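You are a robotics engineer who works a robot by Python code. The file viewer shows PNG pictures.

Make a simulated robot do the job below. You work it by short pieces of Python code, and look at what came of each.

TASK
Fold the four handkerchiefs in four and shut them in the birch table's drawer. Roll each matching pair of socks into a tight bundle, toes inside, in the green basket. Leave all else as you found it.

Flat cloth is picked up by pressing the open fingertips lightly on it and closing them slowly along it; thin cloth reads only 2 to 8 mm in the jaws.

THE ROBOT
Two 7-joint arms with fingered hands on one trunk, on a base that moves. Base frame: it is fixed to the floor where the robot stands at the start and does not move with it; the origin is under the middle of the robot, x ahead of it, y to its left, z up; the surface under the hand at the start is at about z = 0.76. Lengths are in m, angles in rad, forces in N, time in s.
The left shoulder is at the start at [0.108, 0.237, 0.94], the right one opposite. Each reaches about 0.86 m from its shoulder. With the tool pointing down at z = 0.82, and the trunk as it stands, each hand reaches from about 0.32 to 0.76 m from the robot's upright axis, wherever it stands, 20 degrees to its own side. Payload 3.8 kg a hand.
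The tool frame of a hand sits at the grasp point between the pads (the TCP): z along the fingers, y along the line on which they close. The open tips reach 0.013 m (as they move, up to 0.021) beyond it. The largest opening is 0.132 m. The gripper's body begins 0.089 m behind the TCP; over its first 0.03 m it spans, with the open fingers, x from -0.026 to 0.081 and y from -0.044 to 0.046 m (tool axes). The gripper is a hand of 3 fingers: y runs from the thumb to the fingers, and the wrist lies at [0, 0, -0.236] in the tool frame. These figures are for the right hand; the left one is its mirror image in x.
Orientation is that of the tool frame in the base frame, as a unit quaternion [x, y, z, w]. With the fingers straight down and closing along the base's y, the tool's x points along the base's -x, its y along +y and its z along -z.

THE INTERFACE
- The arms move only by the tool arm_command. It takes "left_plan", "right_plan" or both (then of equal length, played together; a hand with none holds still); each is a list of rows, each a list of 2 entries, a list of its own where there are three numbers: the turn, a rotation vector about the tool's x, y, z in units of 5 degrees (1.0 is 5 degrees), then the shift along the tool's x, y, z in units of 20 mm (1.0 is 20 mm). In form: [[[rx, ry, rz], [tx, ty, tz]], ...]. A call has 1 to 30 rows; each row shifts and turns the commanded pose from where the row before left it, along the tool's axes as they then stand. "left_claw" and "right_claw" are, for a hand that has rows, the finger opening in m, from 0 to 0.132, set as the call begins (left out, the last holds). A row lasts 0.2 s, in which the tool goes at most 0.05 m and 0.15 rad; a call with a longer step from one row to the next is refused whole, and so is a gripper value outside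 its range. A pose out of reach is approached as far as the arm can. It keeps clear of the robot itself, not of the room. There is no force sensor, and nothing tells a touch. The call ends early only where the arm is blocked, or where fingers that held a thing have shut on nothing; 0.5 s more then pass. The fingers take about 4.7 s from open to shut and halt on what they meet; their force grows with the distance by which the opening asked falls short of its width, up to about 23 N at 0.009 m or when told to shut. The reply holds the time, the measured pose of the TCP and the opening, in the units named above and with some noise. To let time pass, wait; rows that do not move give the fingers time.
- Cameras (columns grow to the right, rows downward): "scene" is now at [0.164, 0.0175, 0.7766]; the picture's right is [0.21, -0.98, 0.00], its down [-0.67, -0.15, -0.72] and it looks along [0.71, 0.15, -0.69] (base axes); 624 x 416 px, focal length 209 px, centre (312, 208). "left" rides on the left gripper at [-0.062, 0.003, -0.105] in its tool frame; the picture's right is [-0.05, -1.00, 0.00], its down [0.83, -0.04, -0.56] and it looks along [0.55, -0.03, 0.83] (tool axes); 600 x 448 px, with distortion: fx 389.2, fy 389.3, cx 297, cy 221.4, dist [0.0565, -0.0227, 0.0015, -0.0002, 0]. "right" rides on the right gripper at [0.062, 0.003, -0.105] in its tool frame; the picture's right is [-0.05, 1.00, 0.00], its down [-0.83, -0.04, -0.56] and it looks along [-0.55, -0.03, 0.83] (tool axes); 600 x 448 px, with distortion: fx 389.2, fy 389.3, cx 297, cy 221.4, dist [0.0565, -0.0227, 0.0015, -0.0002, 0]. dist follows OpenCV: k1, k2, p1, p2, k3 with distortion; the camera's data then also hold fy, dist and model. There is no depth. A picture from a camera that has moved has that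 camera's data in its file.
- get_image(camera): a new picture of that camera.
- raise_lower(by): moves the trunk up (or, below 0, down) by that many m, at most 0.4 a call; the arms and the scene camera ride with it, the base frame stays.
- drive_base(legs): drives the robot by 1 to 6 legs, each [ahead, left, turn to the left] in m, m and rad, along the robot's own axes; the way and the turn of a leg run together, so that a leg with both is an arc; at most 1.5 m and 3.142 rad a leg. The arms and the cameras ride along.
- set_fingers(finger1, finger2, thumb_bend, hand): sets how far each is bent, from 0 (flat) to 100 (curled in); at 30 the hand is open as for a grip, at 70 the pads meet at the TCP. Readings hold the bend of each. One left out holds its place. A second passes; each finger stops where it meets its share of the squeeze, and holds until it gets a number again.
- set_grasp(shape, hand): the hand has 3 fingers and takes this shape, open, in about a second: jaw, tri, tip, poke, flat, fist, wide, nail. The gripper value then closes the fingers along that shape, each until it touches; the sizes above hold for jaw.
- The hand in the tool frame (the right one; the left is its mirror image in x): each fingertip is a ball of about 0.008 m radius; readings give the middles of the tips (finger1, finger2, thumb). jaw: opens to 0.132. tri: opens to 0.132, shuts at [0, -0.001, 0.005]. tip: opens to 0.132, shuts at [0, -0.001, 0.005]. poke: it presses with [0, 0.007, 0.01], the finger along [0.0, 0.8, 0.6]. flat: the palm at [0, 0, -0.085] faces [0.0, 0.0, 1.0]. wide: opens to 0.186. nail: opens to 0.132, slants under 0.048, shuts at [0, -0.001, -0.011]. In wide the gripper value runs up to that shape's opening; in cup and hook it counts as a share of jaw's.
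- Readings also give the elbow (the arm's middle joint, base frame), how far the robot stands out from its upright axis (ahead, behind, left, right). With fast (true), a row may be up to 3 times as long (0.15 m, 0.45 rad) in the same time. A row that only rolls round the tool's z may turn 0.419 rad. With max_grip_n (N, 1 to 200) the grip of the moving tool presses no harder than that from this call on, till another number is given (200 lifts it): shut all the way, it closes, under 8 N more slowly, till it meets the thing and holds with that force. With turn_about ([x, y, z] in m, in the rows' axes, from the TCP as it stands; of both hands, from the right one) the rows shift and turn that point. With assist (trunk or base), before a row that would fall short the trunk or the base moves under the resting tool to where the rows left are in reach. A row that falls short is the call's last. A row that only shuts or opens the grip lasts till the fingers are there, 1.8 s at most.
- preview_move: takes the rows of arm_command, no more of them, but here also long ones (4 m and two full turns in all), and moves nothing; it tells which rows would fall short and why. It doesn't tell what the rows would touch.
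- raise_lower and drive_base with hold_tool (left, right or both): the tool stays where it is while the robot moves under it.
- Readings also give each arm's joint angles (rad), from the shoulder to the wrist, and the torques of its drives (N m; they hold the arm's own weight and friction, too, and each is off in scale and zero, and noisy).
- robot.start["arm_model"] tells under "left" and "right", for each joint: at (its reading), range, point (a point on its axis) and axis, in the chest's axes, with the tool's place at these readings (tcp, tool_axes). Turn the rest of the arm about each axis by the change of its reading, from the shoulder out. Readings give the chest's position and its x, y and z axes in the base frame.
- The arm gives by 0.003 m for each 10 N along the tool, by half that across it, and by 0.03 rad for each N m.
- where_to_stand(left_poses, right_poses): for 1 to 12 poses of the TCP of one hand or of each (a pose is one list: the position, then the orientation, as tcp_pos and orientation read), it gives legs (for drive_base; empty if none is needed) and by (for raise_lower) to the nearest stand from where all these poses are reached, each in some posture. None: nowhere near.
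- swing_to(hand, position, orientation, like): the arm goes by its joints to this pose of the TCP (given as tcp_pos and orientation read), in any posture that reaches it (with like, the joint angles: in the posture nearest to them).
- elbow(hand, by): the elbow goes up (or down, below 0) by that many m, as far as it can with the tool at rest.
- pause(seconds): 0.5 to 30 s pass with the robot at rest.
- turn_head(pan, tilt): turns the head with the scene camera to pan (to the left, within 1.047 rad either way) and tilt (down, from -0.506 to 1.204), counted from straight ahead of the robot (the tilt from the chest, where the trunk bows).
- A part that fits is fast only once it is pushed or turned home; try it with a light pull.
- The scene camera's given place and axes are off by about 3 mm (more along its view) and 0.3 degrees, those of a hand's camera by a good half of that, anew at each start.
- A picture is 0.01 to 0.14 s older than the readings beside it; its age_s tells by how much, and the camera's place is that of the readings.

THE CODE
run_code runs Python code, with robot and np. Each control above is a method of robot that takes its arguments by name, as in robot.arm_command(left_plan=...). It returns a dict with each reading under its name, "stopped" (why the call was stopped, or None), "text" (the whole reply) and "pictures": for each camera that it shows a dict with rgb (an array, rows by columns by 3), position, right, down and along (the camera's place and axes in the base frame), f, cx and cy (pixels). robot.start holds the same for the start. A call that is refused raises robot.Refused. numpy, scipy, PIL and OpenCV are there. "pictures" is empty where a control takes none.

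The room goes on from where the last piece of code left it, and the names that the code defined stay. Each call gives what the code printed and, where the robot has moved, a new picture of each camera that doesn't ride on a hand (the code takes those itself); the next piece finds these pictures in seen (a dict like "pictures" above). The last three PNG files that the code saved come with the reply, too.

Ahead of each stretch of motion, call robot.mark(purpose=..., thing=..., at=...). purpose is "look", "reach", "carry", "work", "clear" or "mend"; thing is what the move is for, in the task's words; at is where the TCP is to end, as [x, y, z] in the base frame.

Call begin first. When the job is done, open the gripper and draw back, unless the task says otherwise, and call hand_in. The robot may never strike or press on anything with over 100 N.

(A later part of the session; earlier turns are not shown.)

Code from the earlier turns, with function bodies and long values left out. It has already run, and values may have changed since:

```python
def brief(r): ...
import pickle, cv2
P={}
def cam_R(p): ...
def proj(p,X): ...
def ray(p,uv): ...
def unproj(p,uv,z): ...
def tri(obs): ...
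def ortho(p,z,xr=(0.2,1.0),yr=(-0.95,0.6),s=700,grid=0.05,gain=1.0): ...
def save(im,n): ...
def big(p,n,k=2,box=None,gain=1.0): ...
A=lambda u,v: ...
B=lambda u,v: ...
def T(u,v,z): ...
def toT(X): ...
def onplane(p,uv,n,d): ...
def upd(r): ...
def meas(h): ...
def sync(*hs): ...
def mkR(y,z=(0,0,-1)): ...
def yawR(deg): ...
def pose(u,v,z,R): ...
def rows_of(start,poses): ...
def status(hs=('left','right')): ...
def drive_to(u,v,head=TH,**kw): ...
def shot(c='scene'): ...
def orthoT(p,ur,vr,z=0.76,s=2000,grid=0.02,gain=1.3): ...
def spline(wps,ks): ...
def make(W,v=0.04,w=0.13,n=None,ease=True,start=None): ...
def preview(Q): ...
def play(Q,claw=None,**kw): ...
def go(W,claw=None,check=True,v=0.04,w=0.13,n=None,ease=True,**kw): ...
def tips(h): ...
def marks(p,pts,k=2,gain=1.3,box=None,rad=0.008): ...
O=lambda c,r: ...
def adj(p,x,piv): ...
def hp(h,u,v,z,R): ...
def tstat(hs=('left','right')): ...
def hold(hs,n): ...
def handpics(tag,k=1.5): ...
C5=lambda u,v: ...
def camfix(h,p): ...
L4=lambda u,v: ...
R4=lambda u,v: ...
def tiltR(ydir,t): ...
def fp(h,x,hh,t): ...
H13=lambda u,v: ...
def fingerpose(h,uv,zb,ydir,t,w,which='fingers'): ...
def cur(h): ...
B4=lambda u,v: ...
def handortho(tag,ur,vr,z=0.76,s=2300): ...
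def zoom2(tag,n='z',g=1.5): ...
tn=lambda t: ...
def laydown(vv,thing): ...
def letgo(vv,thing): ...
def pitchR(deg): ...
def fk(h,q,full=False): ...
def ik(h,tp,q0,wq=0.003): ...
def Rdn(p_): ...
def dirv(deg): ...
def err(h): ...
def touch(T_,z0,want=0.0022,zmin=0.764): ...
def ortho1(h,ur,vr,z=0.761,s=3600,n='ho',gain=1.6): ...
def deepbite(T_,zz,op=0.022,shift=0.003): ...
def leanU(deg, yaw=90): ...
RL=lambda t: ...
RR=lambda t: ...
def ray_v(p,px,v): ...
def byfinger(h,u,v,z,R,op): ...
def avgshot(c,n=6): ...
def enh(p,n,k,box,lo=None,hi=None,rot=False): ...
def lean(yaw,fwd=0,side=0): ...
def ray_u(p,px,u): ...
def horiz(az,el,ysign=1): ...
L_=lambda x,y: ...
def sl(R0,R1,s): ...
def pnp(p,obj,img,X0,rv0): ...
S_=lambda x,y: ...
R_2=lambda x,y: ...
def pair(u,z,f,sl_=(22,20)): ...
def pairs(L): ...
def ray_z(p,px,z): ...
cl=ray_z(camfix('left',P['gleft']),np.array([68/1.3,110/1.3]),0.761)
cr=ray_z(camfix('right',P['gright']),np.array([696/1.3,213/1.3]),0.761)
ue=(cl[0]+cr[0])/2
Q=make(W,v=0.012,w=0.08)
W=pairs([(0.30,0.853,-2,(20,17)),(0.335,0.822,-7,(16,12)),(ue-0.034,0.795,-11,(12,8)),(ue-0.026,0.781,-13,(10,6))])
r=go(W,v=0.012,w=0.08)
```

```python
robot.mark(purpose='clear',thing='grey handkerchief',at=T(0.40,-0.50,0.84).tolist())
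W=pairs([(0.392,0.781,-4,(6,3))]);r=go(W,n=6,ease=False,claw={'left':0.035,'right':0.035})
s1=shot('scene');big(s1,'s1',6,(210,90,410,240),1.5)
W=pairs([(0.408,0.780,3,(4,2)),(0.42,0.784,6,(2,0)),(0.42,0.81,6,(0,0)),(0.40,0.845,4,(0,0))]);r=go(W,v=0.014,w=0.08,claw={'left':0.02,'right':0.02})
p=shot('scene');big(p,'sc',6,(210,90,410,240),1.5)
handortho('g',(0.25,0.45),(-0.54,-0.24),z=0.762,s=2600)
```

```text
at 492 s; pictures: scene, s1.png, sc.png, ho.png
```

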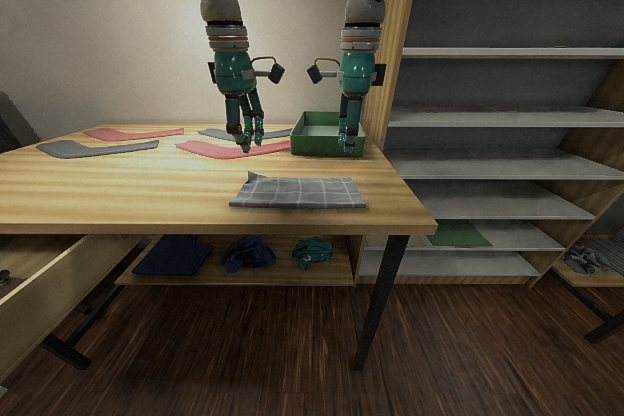

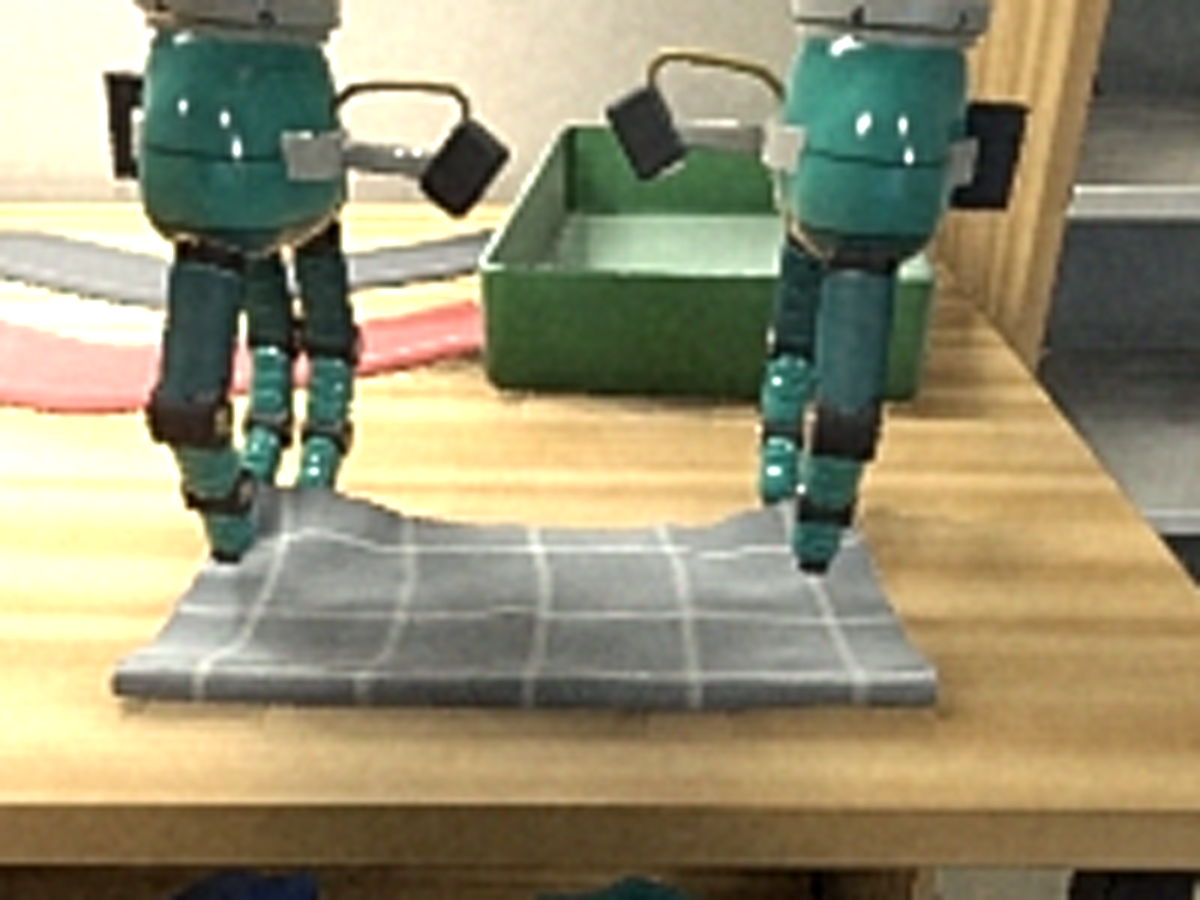

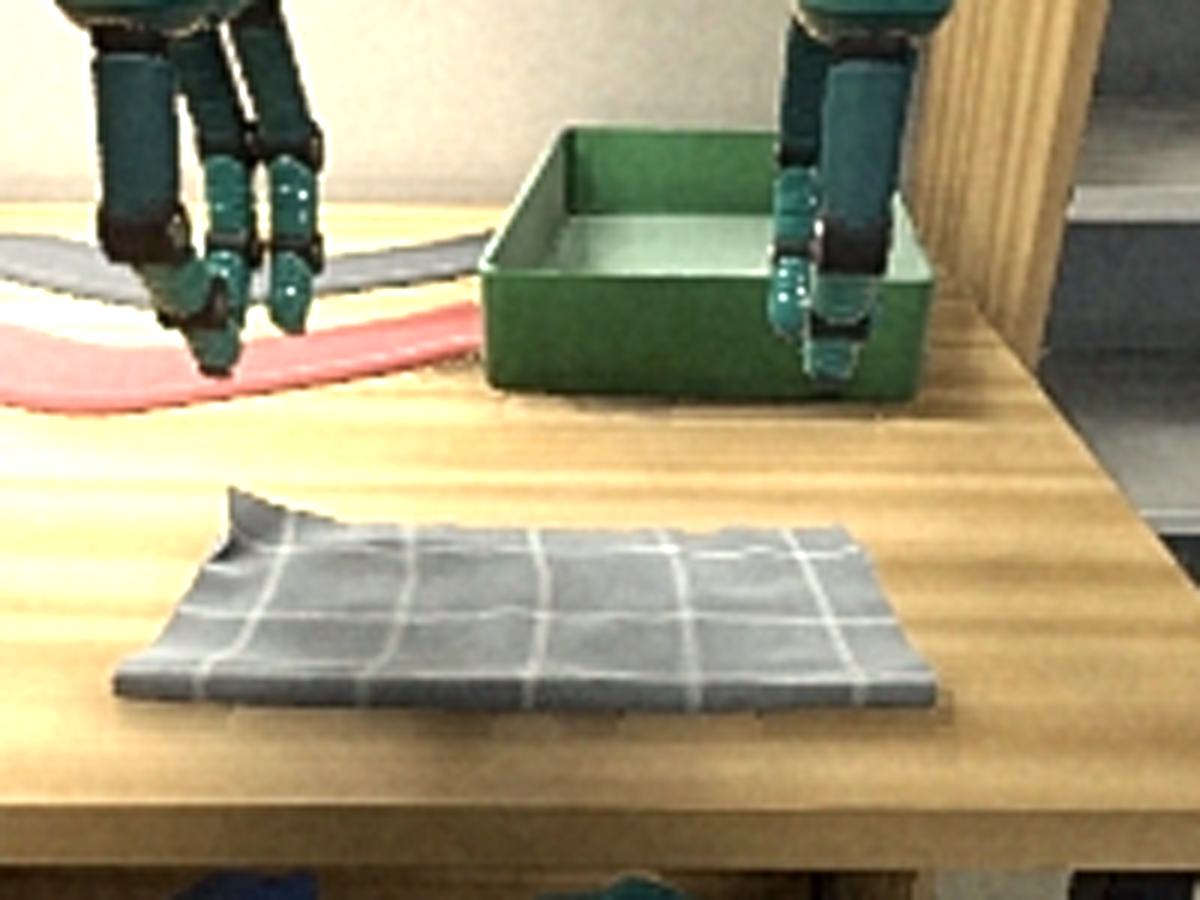

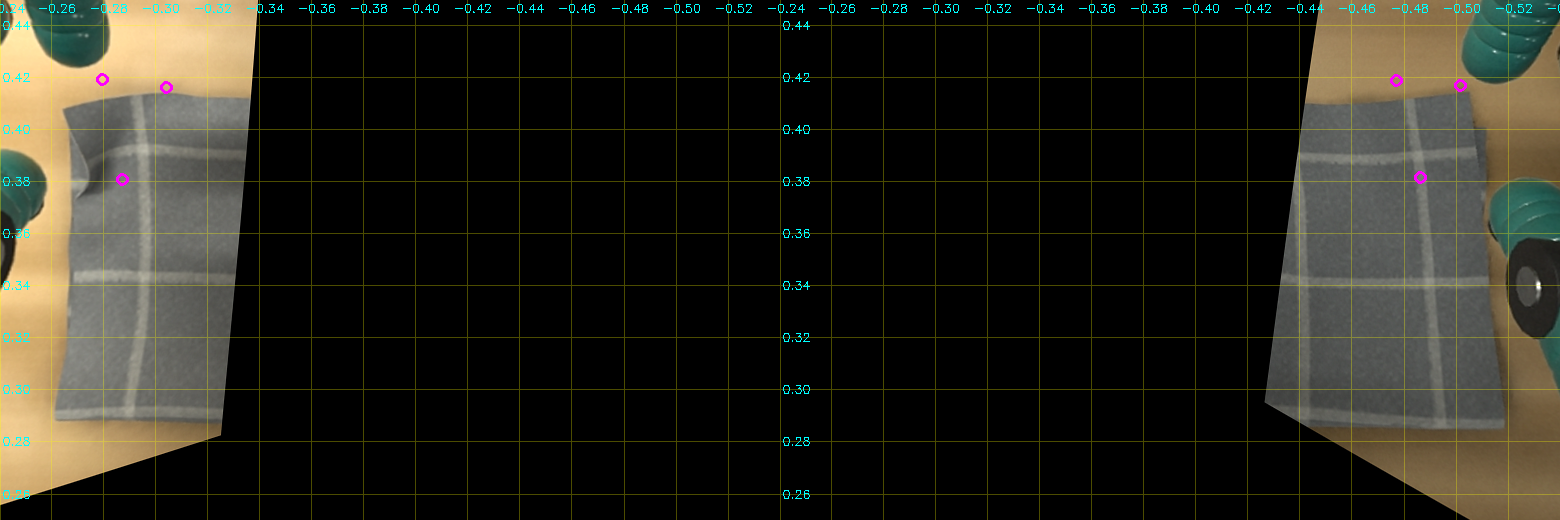

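```python
yg=dirv(90);Rw=tiltR(yg,-1.5);c1=np.array([0.347,-0.3975])
robot.mark(purpose='reach',thing='grey handkerchief',at=T(c1[0],c1[1]-0.012,0.785).tolist())
W={'right':[hp('right',0.38,-0.455,0.845,yawR(35)),hp('right',0.355,-0.41,0.825,yawR(78)),hp('right',*c1,0.80,Rw),hp('right',*c1,0.786,Rw)],
   'left':[hp('left',0.36,-0.24,0.86,yawR(-35)),hp('left',0.30,-0.19,0.87,yawR(-68)),hp('left',0.265,-0.17,0.87,yawR(-85)),hp('left',0.255,-0.165,0.87,yawR(-90))]}
r=go(W,v=0.03,w=0.14)
if r is not None:
    tstat(['right']);ortho1('right',(0.28,0.44),(-0.49,-0.29),z=0.762,s=5000,gain=1.8,n='o')
```

```text
right true uvz [ 0.3466 -0.3972  0.7861] err [-0.4  0.3  0.1] rot err [ 0.3 -0.1  0.1] open 0.0192 tips [[12.3, 17.9, 5.5], [-12.1, 18.2, 6.8], [-0.1, -18.3, 3.5]] tq [16.01, 3.51, 6.39, -0.06, -0.05, 0.14, 0.05]
at 495 s; pictures: scene, o.png
```

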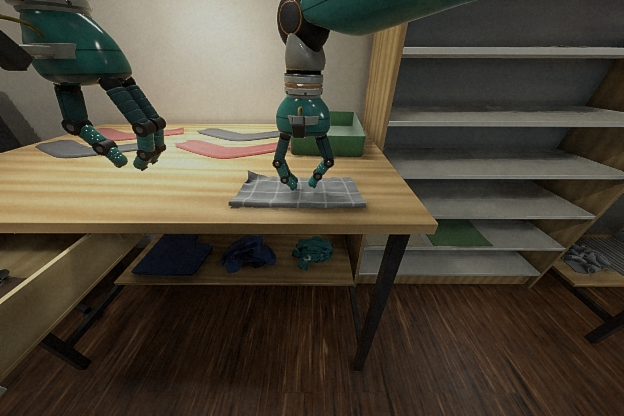

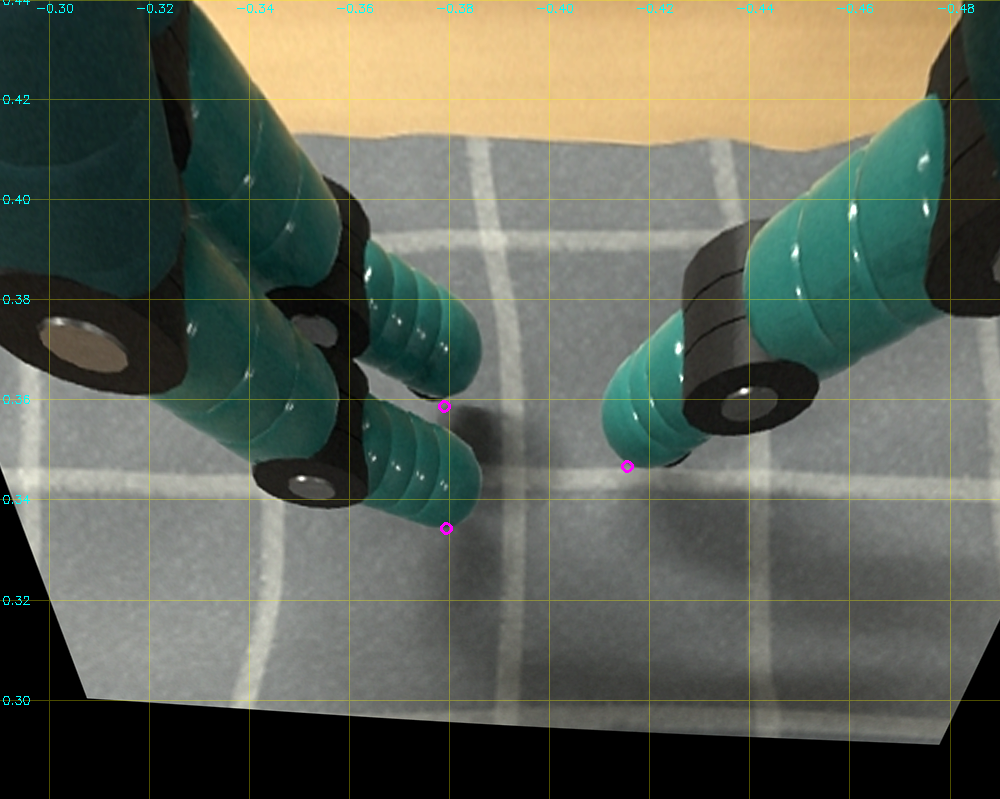

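```python
c1=np.array([0.346,-0.3995]);zr=0.7712
robot.mark(purpose='work',thing='grey handkerchief',at=T(c1[0],c1[1]-0.012,zr).tolist())
go({'right':[hp('right',*c1,0.778,Rw),hp('right',*c1,zr,Rw)]},n=3,check=False)
tstat(['right']);a=shot('right')
go({'right':[hp('right',*(c1-0.009*yg),zr,Rw)]},claw={'right':0.003},n=4,ease=False,check=False)
tstat(['right']);b=shot('right')
def two(a,b,g=1.5,n='bite'): save(np.clip(cv2.resize(np.hstack([a['rgb'],b['rgb']]),None,fx=1.3,fy=1.3,interpolation=cv2.INTER_CUBIC).astype(float)*g,0,255).astype(np.uint8),n)
two(a,b,1.7)
big(shot('scene'),'sc',6,(210,130,410,240),1.5)
```

```text
right true uvz [ 0.3462 -0.3991  0.774 ] err [0.2 0.4 2.8] rot err [ 0.4 -0.3  0.1] open 0.0194 tips [[12.3, 17.9, 5.5], [-12.1, 18.2, 6.8], [0.0, -18.3, 4.5]] tq [14.22, 2.18, 4.48, -0.23, 0.06, 0.24, 0.03]
right true uvz [ 0.3462 -0.4079  0.7715] err [0.2 0.6 0.3] rot err [ 0.3 -0.1  0.1] open 0.0036 tips [[11.8, 4.4, 2.8], [-11.5, 5.3, 4.0], [0.0, -4.9, 1.1]] tq [16.01, 4.0, 5.73, -0.42, 0.06, 0.02, -0.04]
at 498 s; pictures: scene, bite.png, sc.png
```

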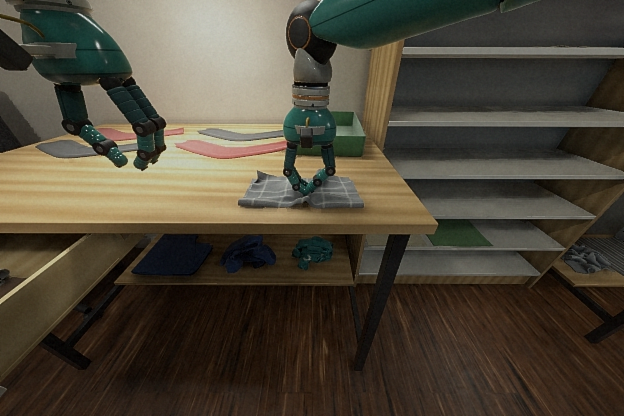

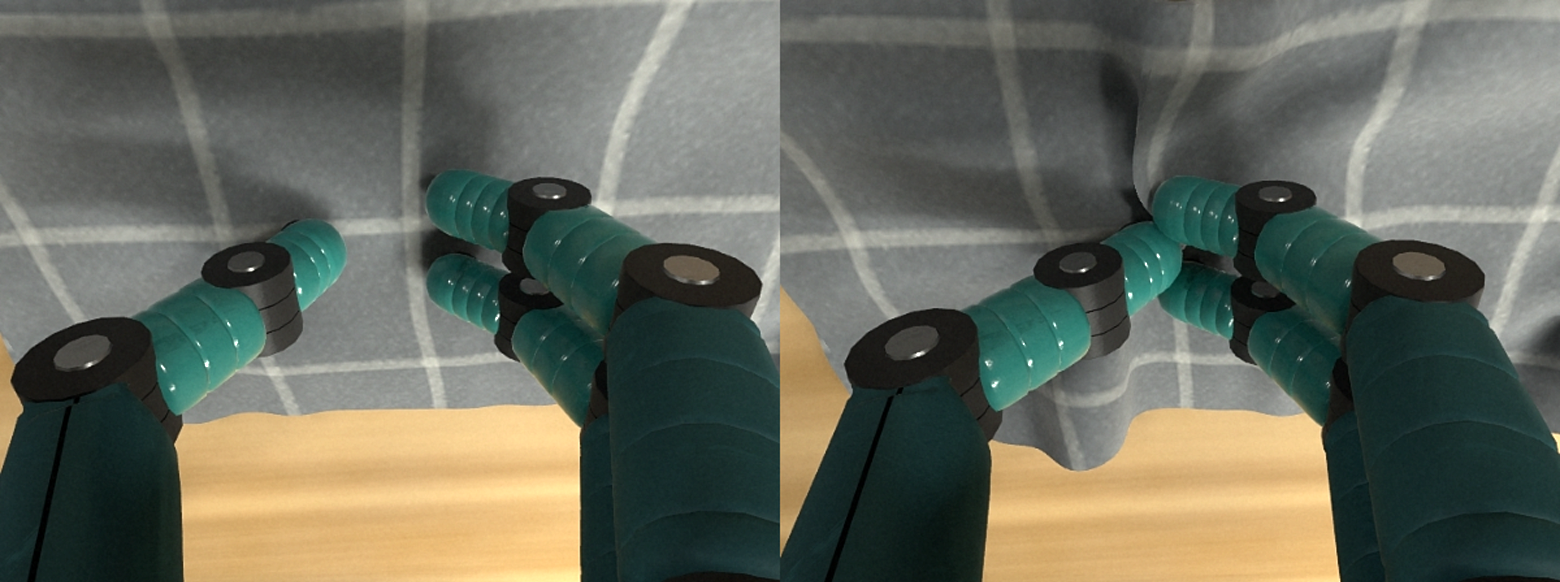

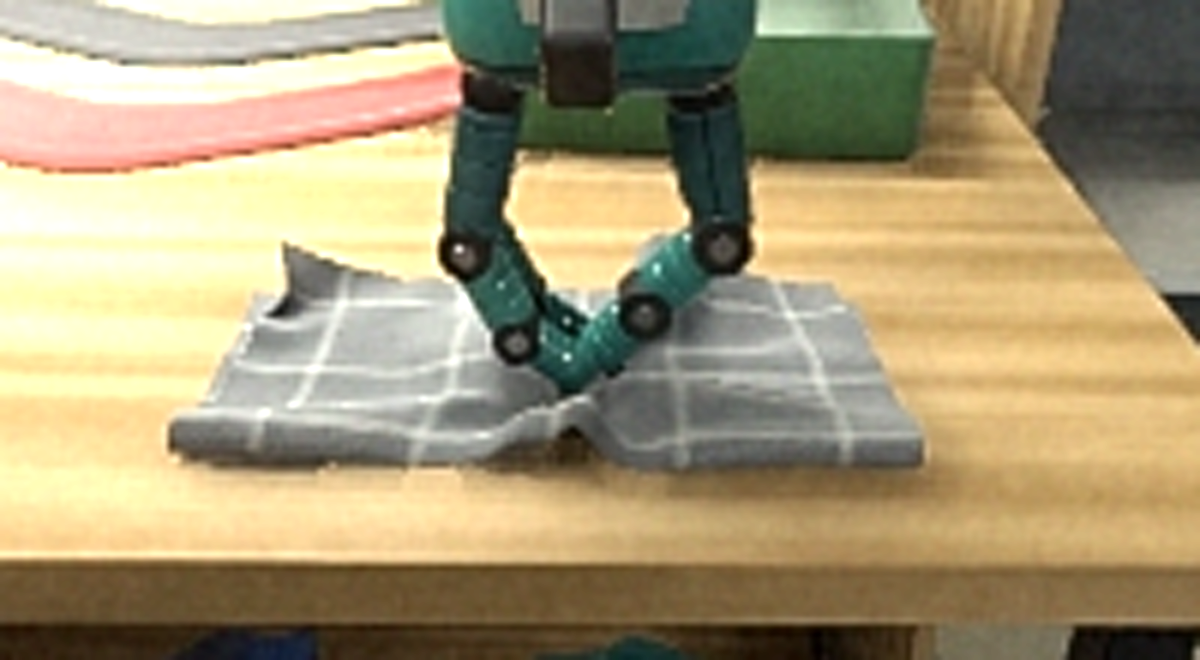

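```python
Rw=tiltR(yg,0.0)
robot.mark(purpose='reach',thing='grey handkerchief',at=T(0.344,-0.412,0.783).tolist())
go({'right':[hp('right',*cur('right')[:2],zr+0.007,Rw)]},n=1,check=False)
go({'right':[hp('right',0.344,-0.40,0.784,Rw)]},claw={'right':0.05},n=8,check=False)
tstat(['right'])
big(shot('right'),'l',1.5,gain=1.7)
ortho1('right',(0.28,0.44),(-0.51,-0.29),z=0.762,s=4500,gain=1.8,n='o')
big(shot('scene'),'sc',6,(210,130,410,240),1.5)
```

```text
right true uvz [ 0.3445 -0.3995  0.7837] err [ 0.5  0.5 -0.3] rot err [ 0.2 -0.1  0.1] open 0.05 tips [[12.5, 33.4, 4.1], [-12.1, 32.3, 5.1], [0.1, -33.9, 3.4]] tq [16.77, 3.52, 6.29, 0.06, 0.05, -0.06, -0.03]
at 501 s; pictures: scene, l.png, o.png, sc.png
```

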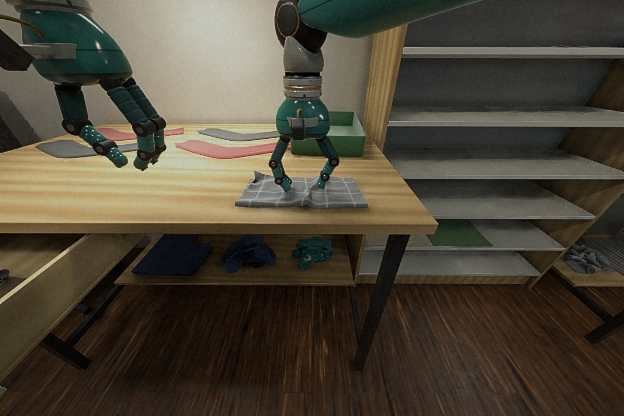

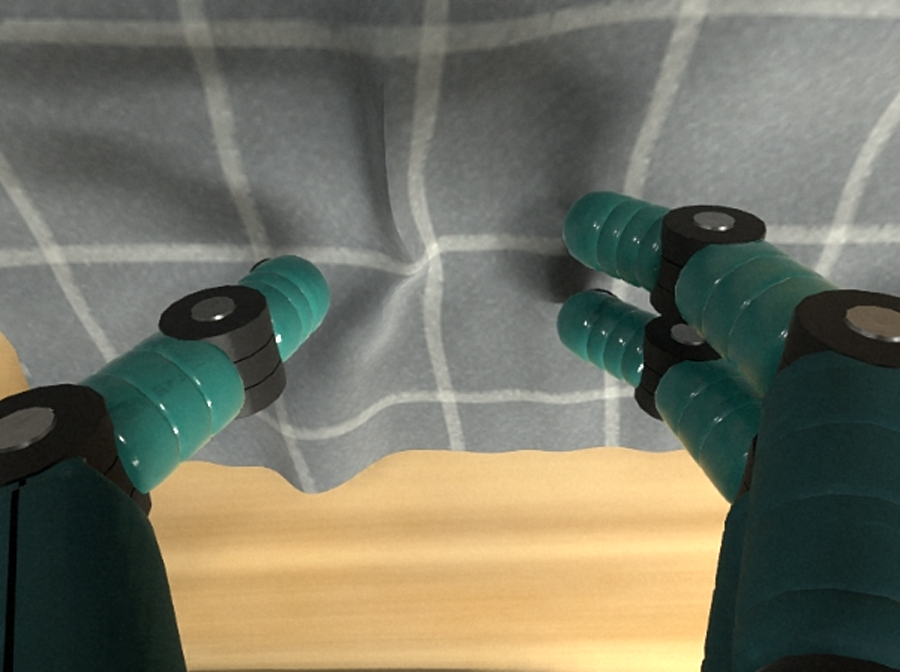

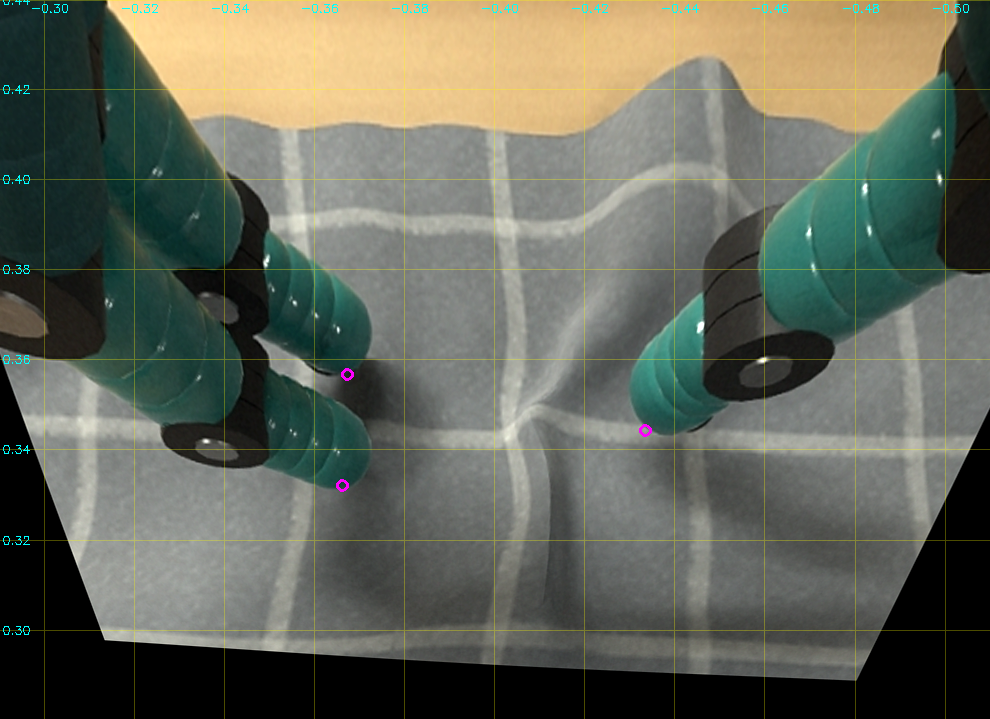

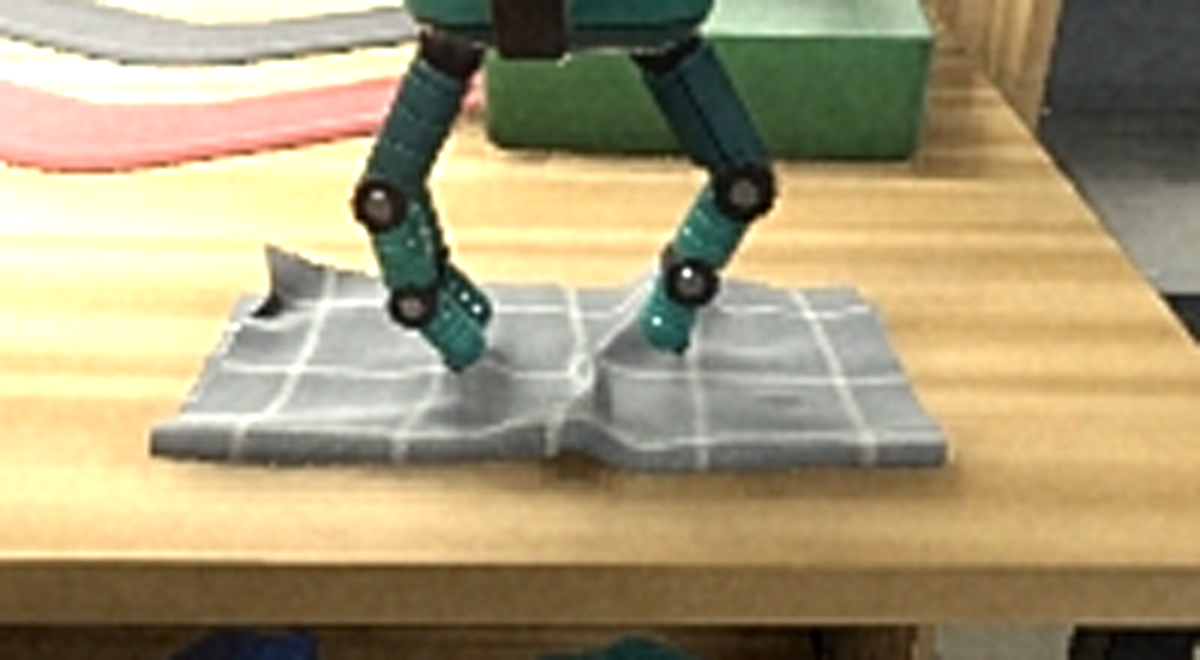

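```python
cg=np.array([0.345,-0.400])
robot.mark(purpose='work',thing='grey handkerchief',at=T(cg[0],cg[1]-0.012,0.771).tolist())
go({'right':[hp('right',*cg,0.778,Rw),hp('right',*cg,0.7708,Rw)]},n=3,check=False)
tstat(['right']);a=shot('right')
go({'right':[hp('right',*cg,0.7708,Rw)]},claw={'right':0.002},n=10,ease=False,check=False)
tstat(['right']);b=shot('right');two(a,b,1.7)
big(shot('scene'),'sc',6,(210,130,410,240),1.5)
```

```text
right true uvz [ 0.3457 -0.3984  0.7735] err [0.7 1.6 2.7] rot err [ 0.1 -0.2  0.1] open 0.0502 tips [[12.1, 32.5, 4.4], [-11.9, 32.1, 5.1], [0.1, -33.9, 3.4]] tq [13.77, 3.05, 4.57, 0.27, -0.02, 0.11, 0.1]
right true uvz [ 0.3456 -0.3984  0.7737] err [0.6 1.6 2.9] rot err [ 0.2 -0.2  0.1] open 0.0 tips [[12.2, 2.7, 4.7], [-11.7, 3.1, 5.1], [-0.6, -10.2, 4.3]] tq [13.66, 3.42, 4.32, 0.41, 0.03, 0.21, -0.02]
at 506 s; pictures: scene, bite.png, sc.png
```

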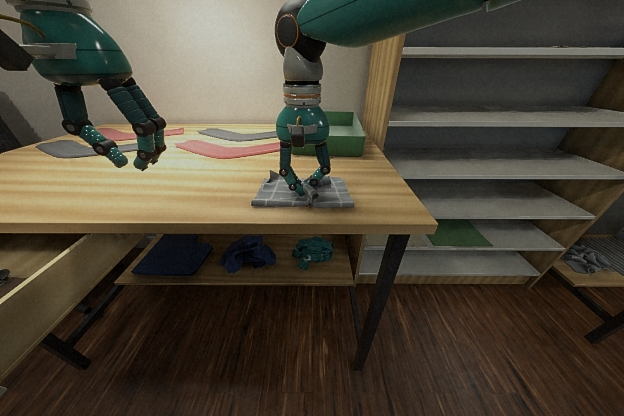

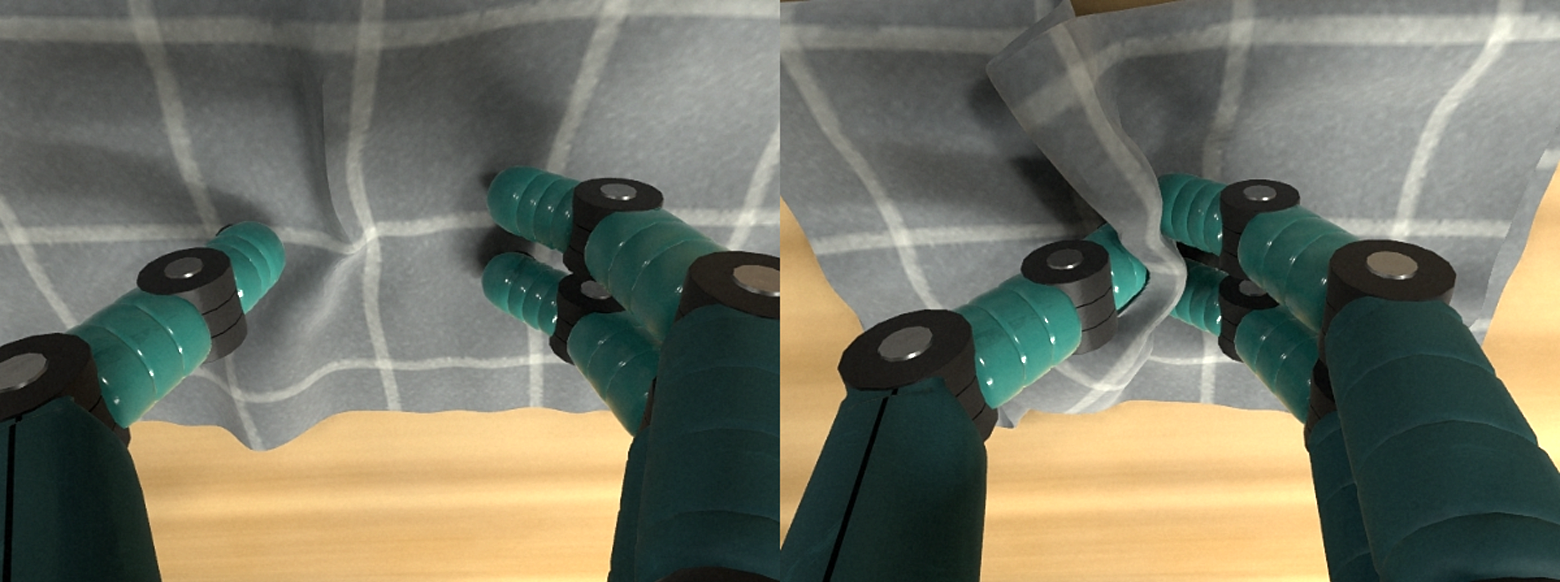

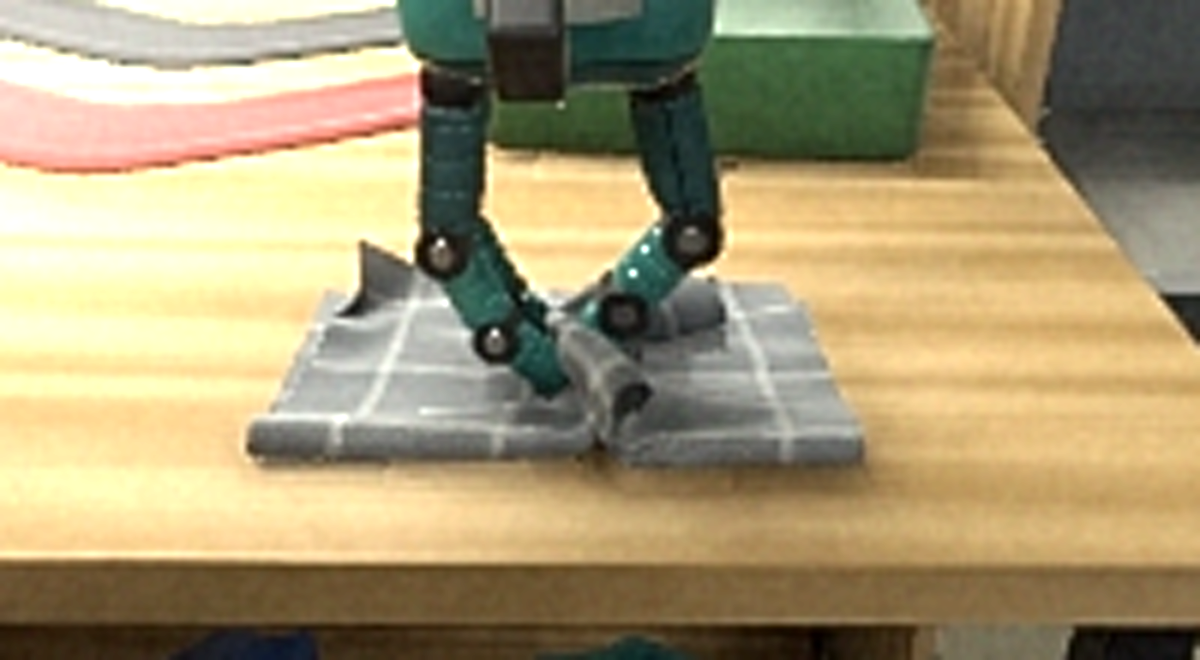

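```python
robot.mark(purpose='carry',thing='grey handkerchief',at=T(0.32,-0.40,0.90).tolist())
go({'right':[hp('right',0.345,-0.40,0.83,Rw),hp('right',0.338,-0.395,0.875,Rw),hp('right',0.32,-0.385,0.90,Rw)]},v=0.014)
tstat(['right'])
big(shot('right'),'l',1.5,gain=1.7)
big(shot('scene'),'sc',7,(220,80,380,220),1.5)
```

```text
right true uvz [ 0.3203 -0.3843  0.8995] err [ 0.3  0.7 -0.5] rot err [ 0.1 -0.2  0.3] open 0.0 tips [[12.2, 2.7, 4.7], [-11.7, 3.1, 5.1], [-0.3, -9.4, 4.6]] tq [16.22, 4.0, 6.27, -0.55, 0.06, -0.04, -0.07]
at 509 s; pictures: scene, l.png, sc.png
```

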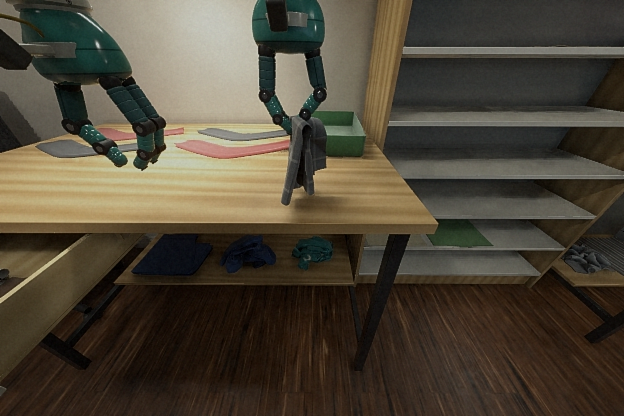

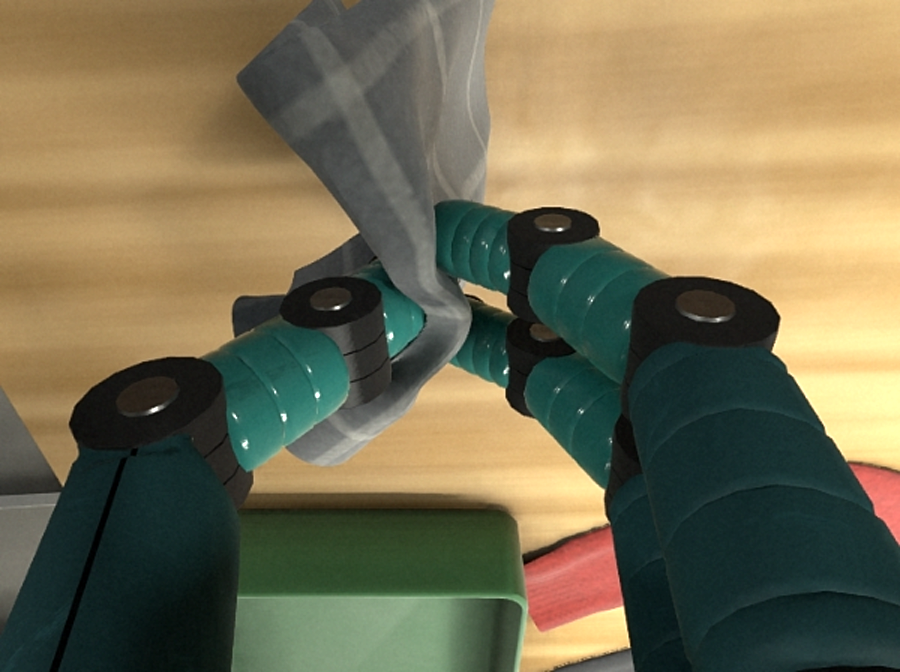

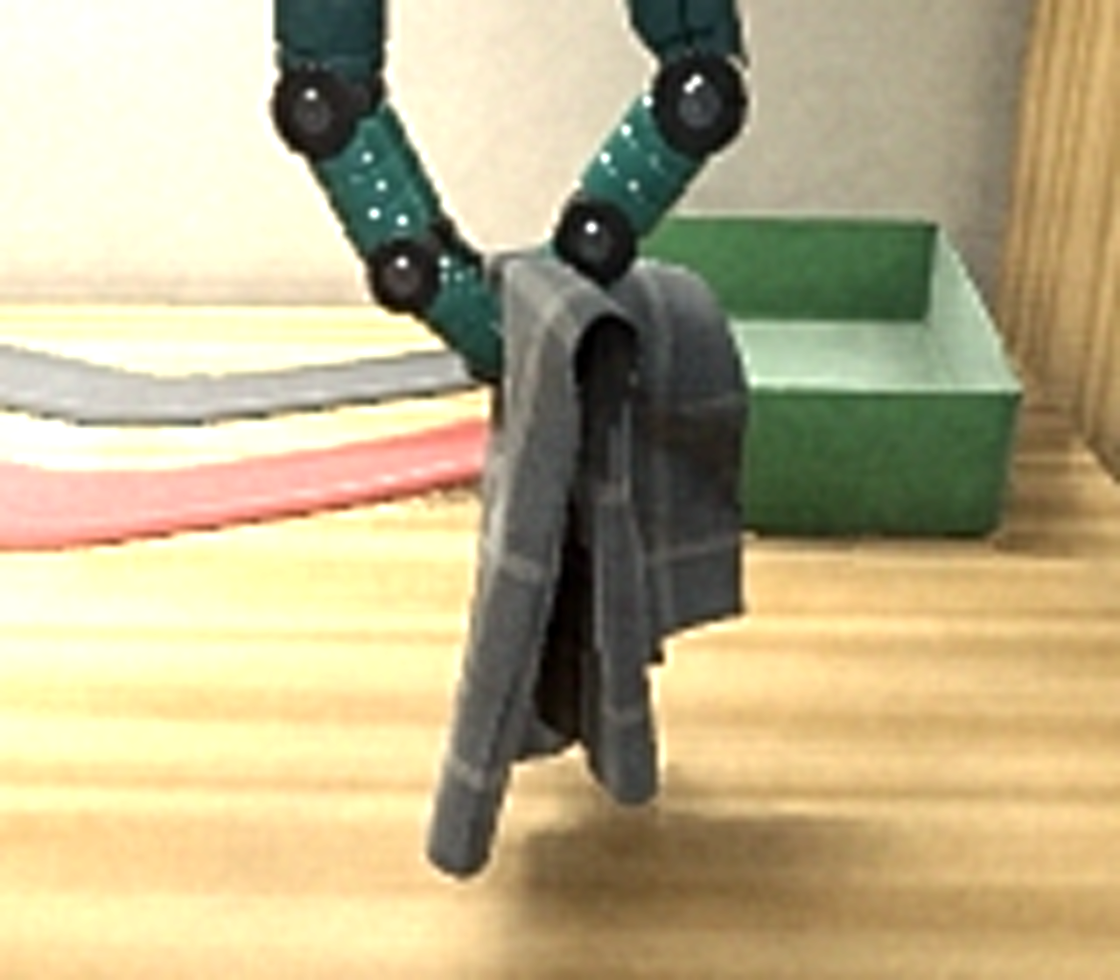

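```python
robot.mark(purpose='carry',thing='grey handkerchief',at=T(0.32,0.13,0.90).tolist())
r=drive_to(-0.215,0.10);print(r['stopped'])
r=upd(robot.turn_head(pan=0.15,tilt=0.8))
tstat()
p=shot('scene');big(p,'sc',2.4,None,1.4)
```

```text
base uv [-0.206  0.085  0.   ] head -0.6
None
left true uvz [0.2652 0.3397 0.8695] err [ 0.1 -1.2  0.5] rot err [0. 0. 0.] open 0.0192 tips [[-12.5, 18.0, 4.9], [12.1, 17.4, 6.4], [-0.5, -19.5, 4.2]] tq [11.23, 3.24, 5.67, -0.2, 0.1, -0.03, 0.04]
right true uvz [0.3268 0.1191 0.8992] err [ 0.1 -1.1 -0.1] rot err [0. 0. 0.] open 0.0 tips [[12.2, 2.7, 4.7], [-11.7, 3.1, 5.1], [-0.3, -9.4, 4.6]] tq [16.6, 4.12, 6.64, -0.34, -0.03, 0.0, 0.02]
at 515 s; pictures: scene, sc.png
```

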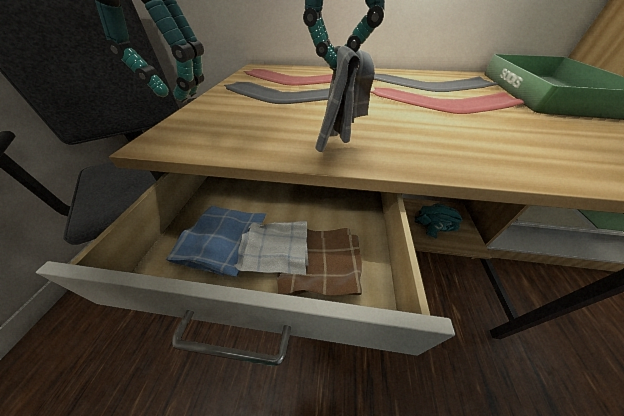

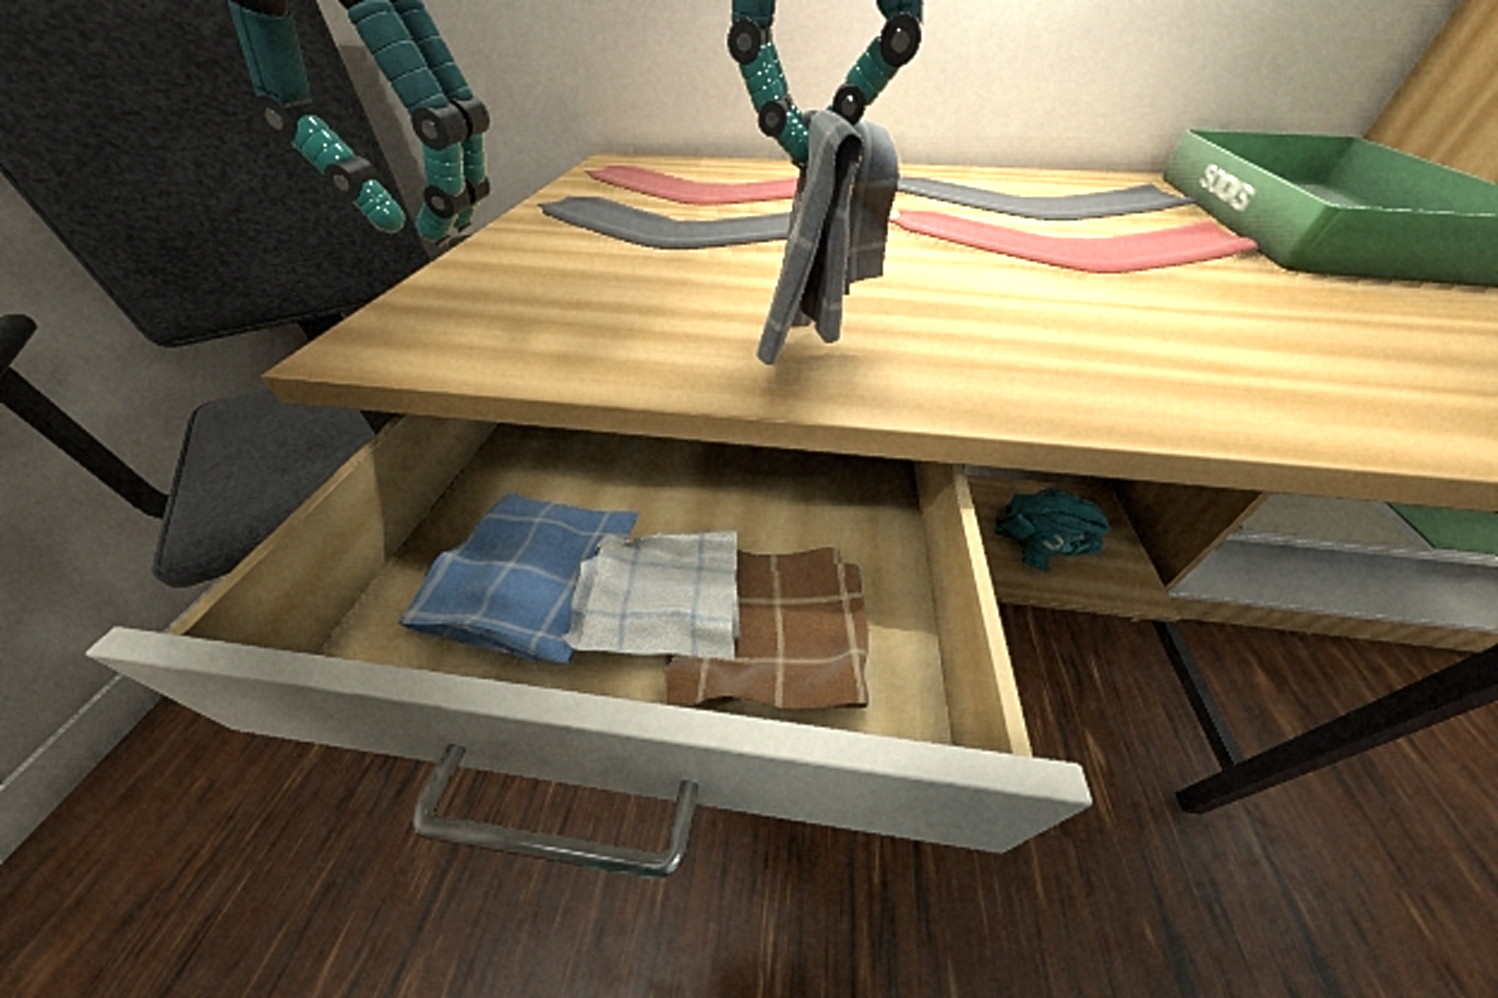

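```python
save(orthoT(p,(0.03,0.28),(-0.04,0.45),z=0.652,s=2400,gain=1.6),'o')
W={'left':[hp('left',0.25,0.45,0.89,yawR(-90)),hp('left',0.22,0.54,0.90,yawR(-90)),hp('left',0.19,0.575,0.90,yawR(-90)),hp('left',0.18,0.58,0.90,yawR(-90))],
   'right':[hp('right',0.27,0.21,0.905,RR(0)),hp('right',0.19,0.31,0.90,RR(0)),hp('right',0.158,0.36,0.865,RR(-3)),hp('right',0.156,0.37,0.80,RR(-8))]}
layg=[hp('right',0.158,0.372,0.765,RR(-14)),hp('right',0.162,0.362,0.742,RR(-18)),hp('right',0.165,0.33,0.725,RR(-21)),hp('right',0.168,0.297,0.708,RR(-23)),hp('right',0.17,0.272,0.693,RR(-25)),hp('right',0.17,0.258,0.682,RR(-26))]
t=preview(make({'left':W['left']+[W['left'][-1]]*6,'right':W['right']+layg},v=0.04));print(t)
if 'every row is in reach' in t:
    robot.mark(purpose='carry',thing='grey handkerchief',at=T(0.156,0.358,0.80).tolist())
    go(W,v=0.026);tstat(['right'])
    p=shot('scene');big(p,'sc',4,(60,60,380,320),1.6);big(shot('right'),'l',1.5,gain=1.7)
```

```text
every row is in reach
left fingertips at the last pose, as now bent (base frame): [[0.255, 0.524, 0.892], [0.279, 0.52, 0.891], [0.273, 0.558, 0.893]]
right fingertips at the last pose, as now bent (base frame): [[0.196, 0.221, 0.679], [0.22, 0.217, 0.679], [0.206, 0.208, 0.675]]
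right true uvz [0.1551 0.3693 0.8   ] err [-0.9 -0.7 -0. ] rot err [-0.1 -0.  -0. ] open 0.0 tips [[12.2, 2.7, 4.7], [-11.7, 3.1, 5.1], [-0.3, -9.4, 4.6]] tq [12.43, 3.19, 5.77, 0.11, 0.05, 0.03, 0.02]
at 521 s; pictures: scene, o.png, sc.png, l.png
```

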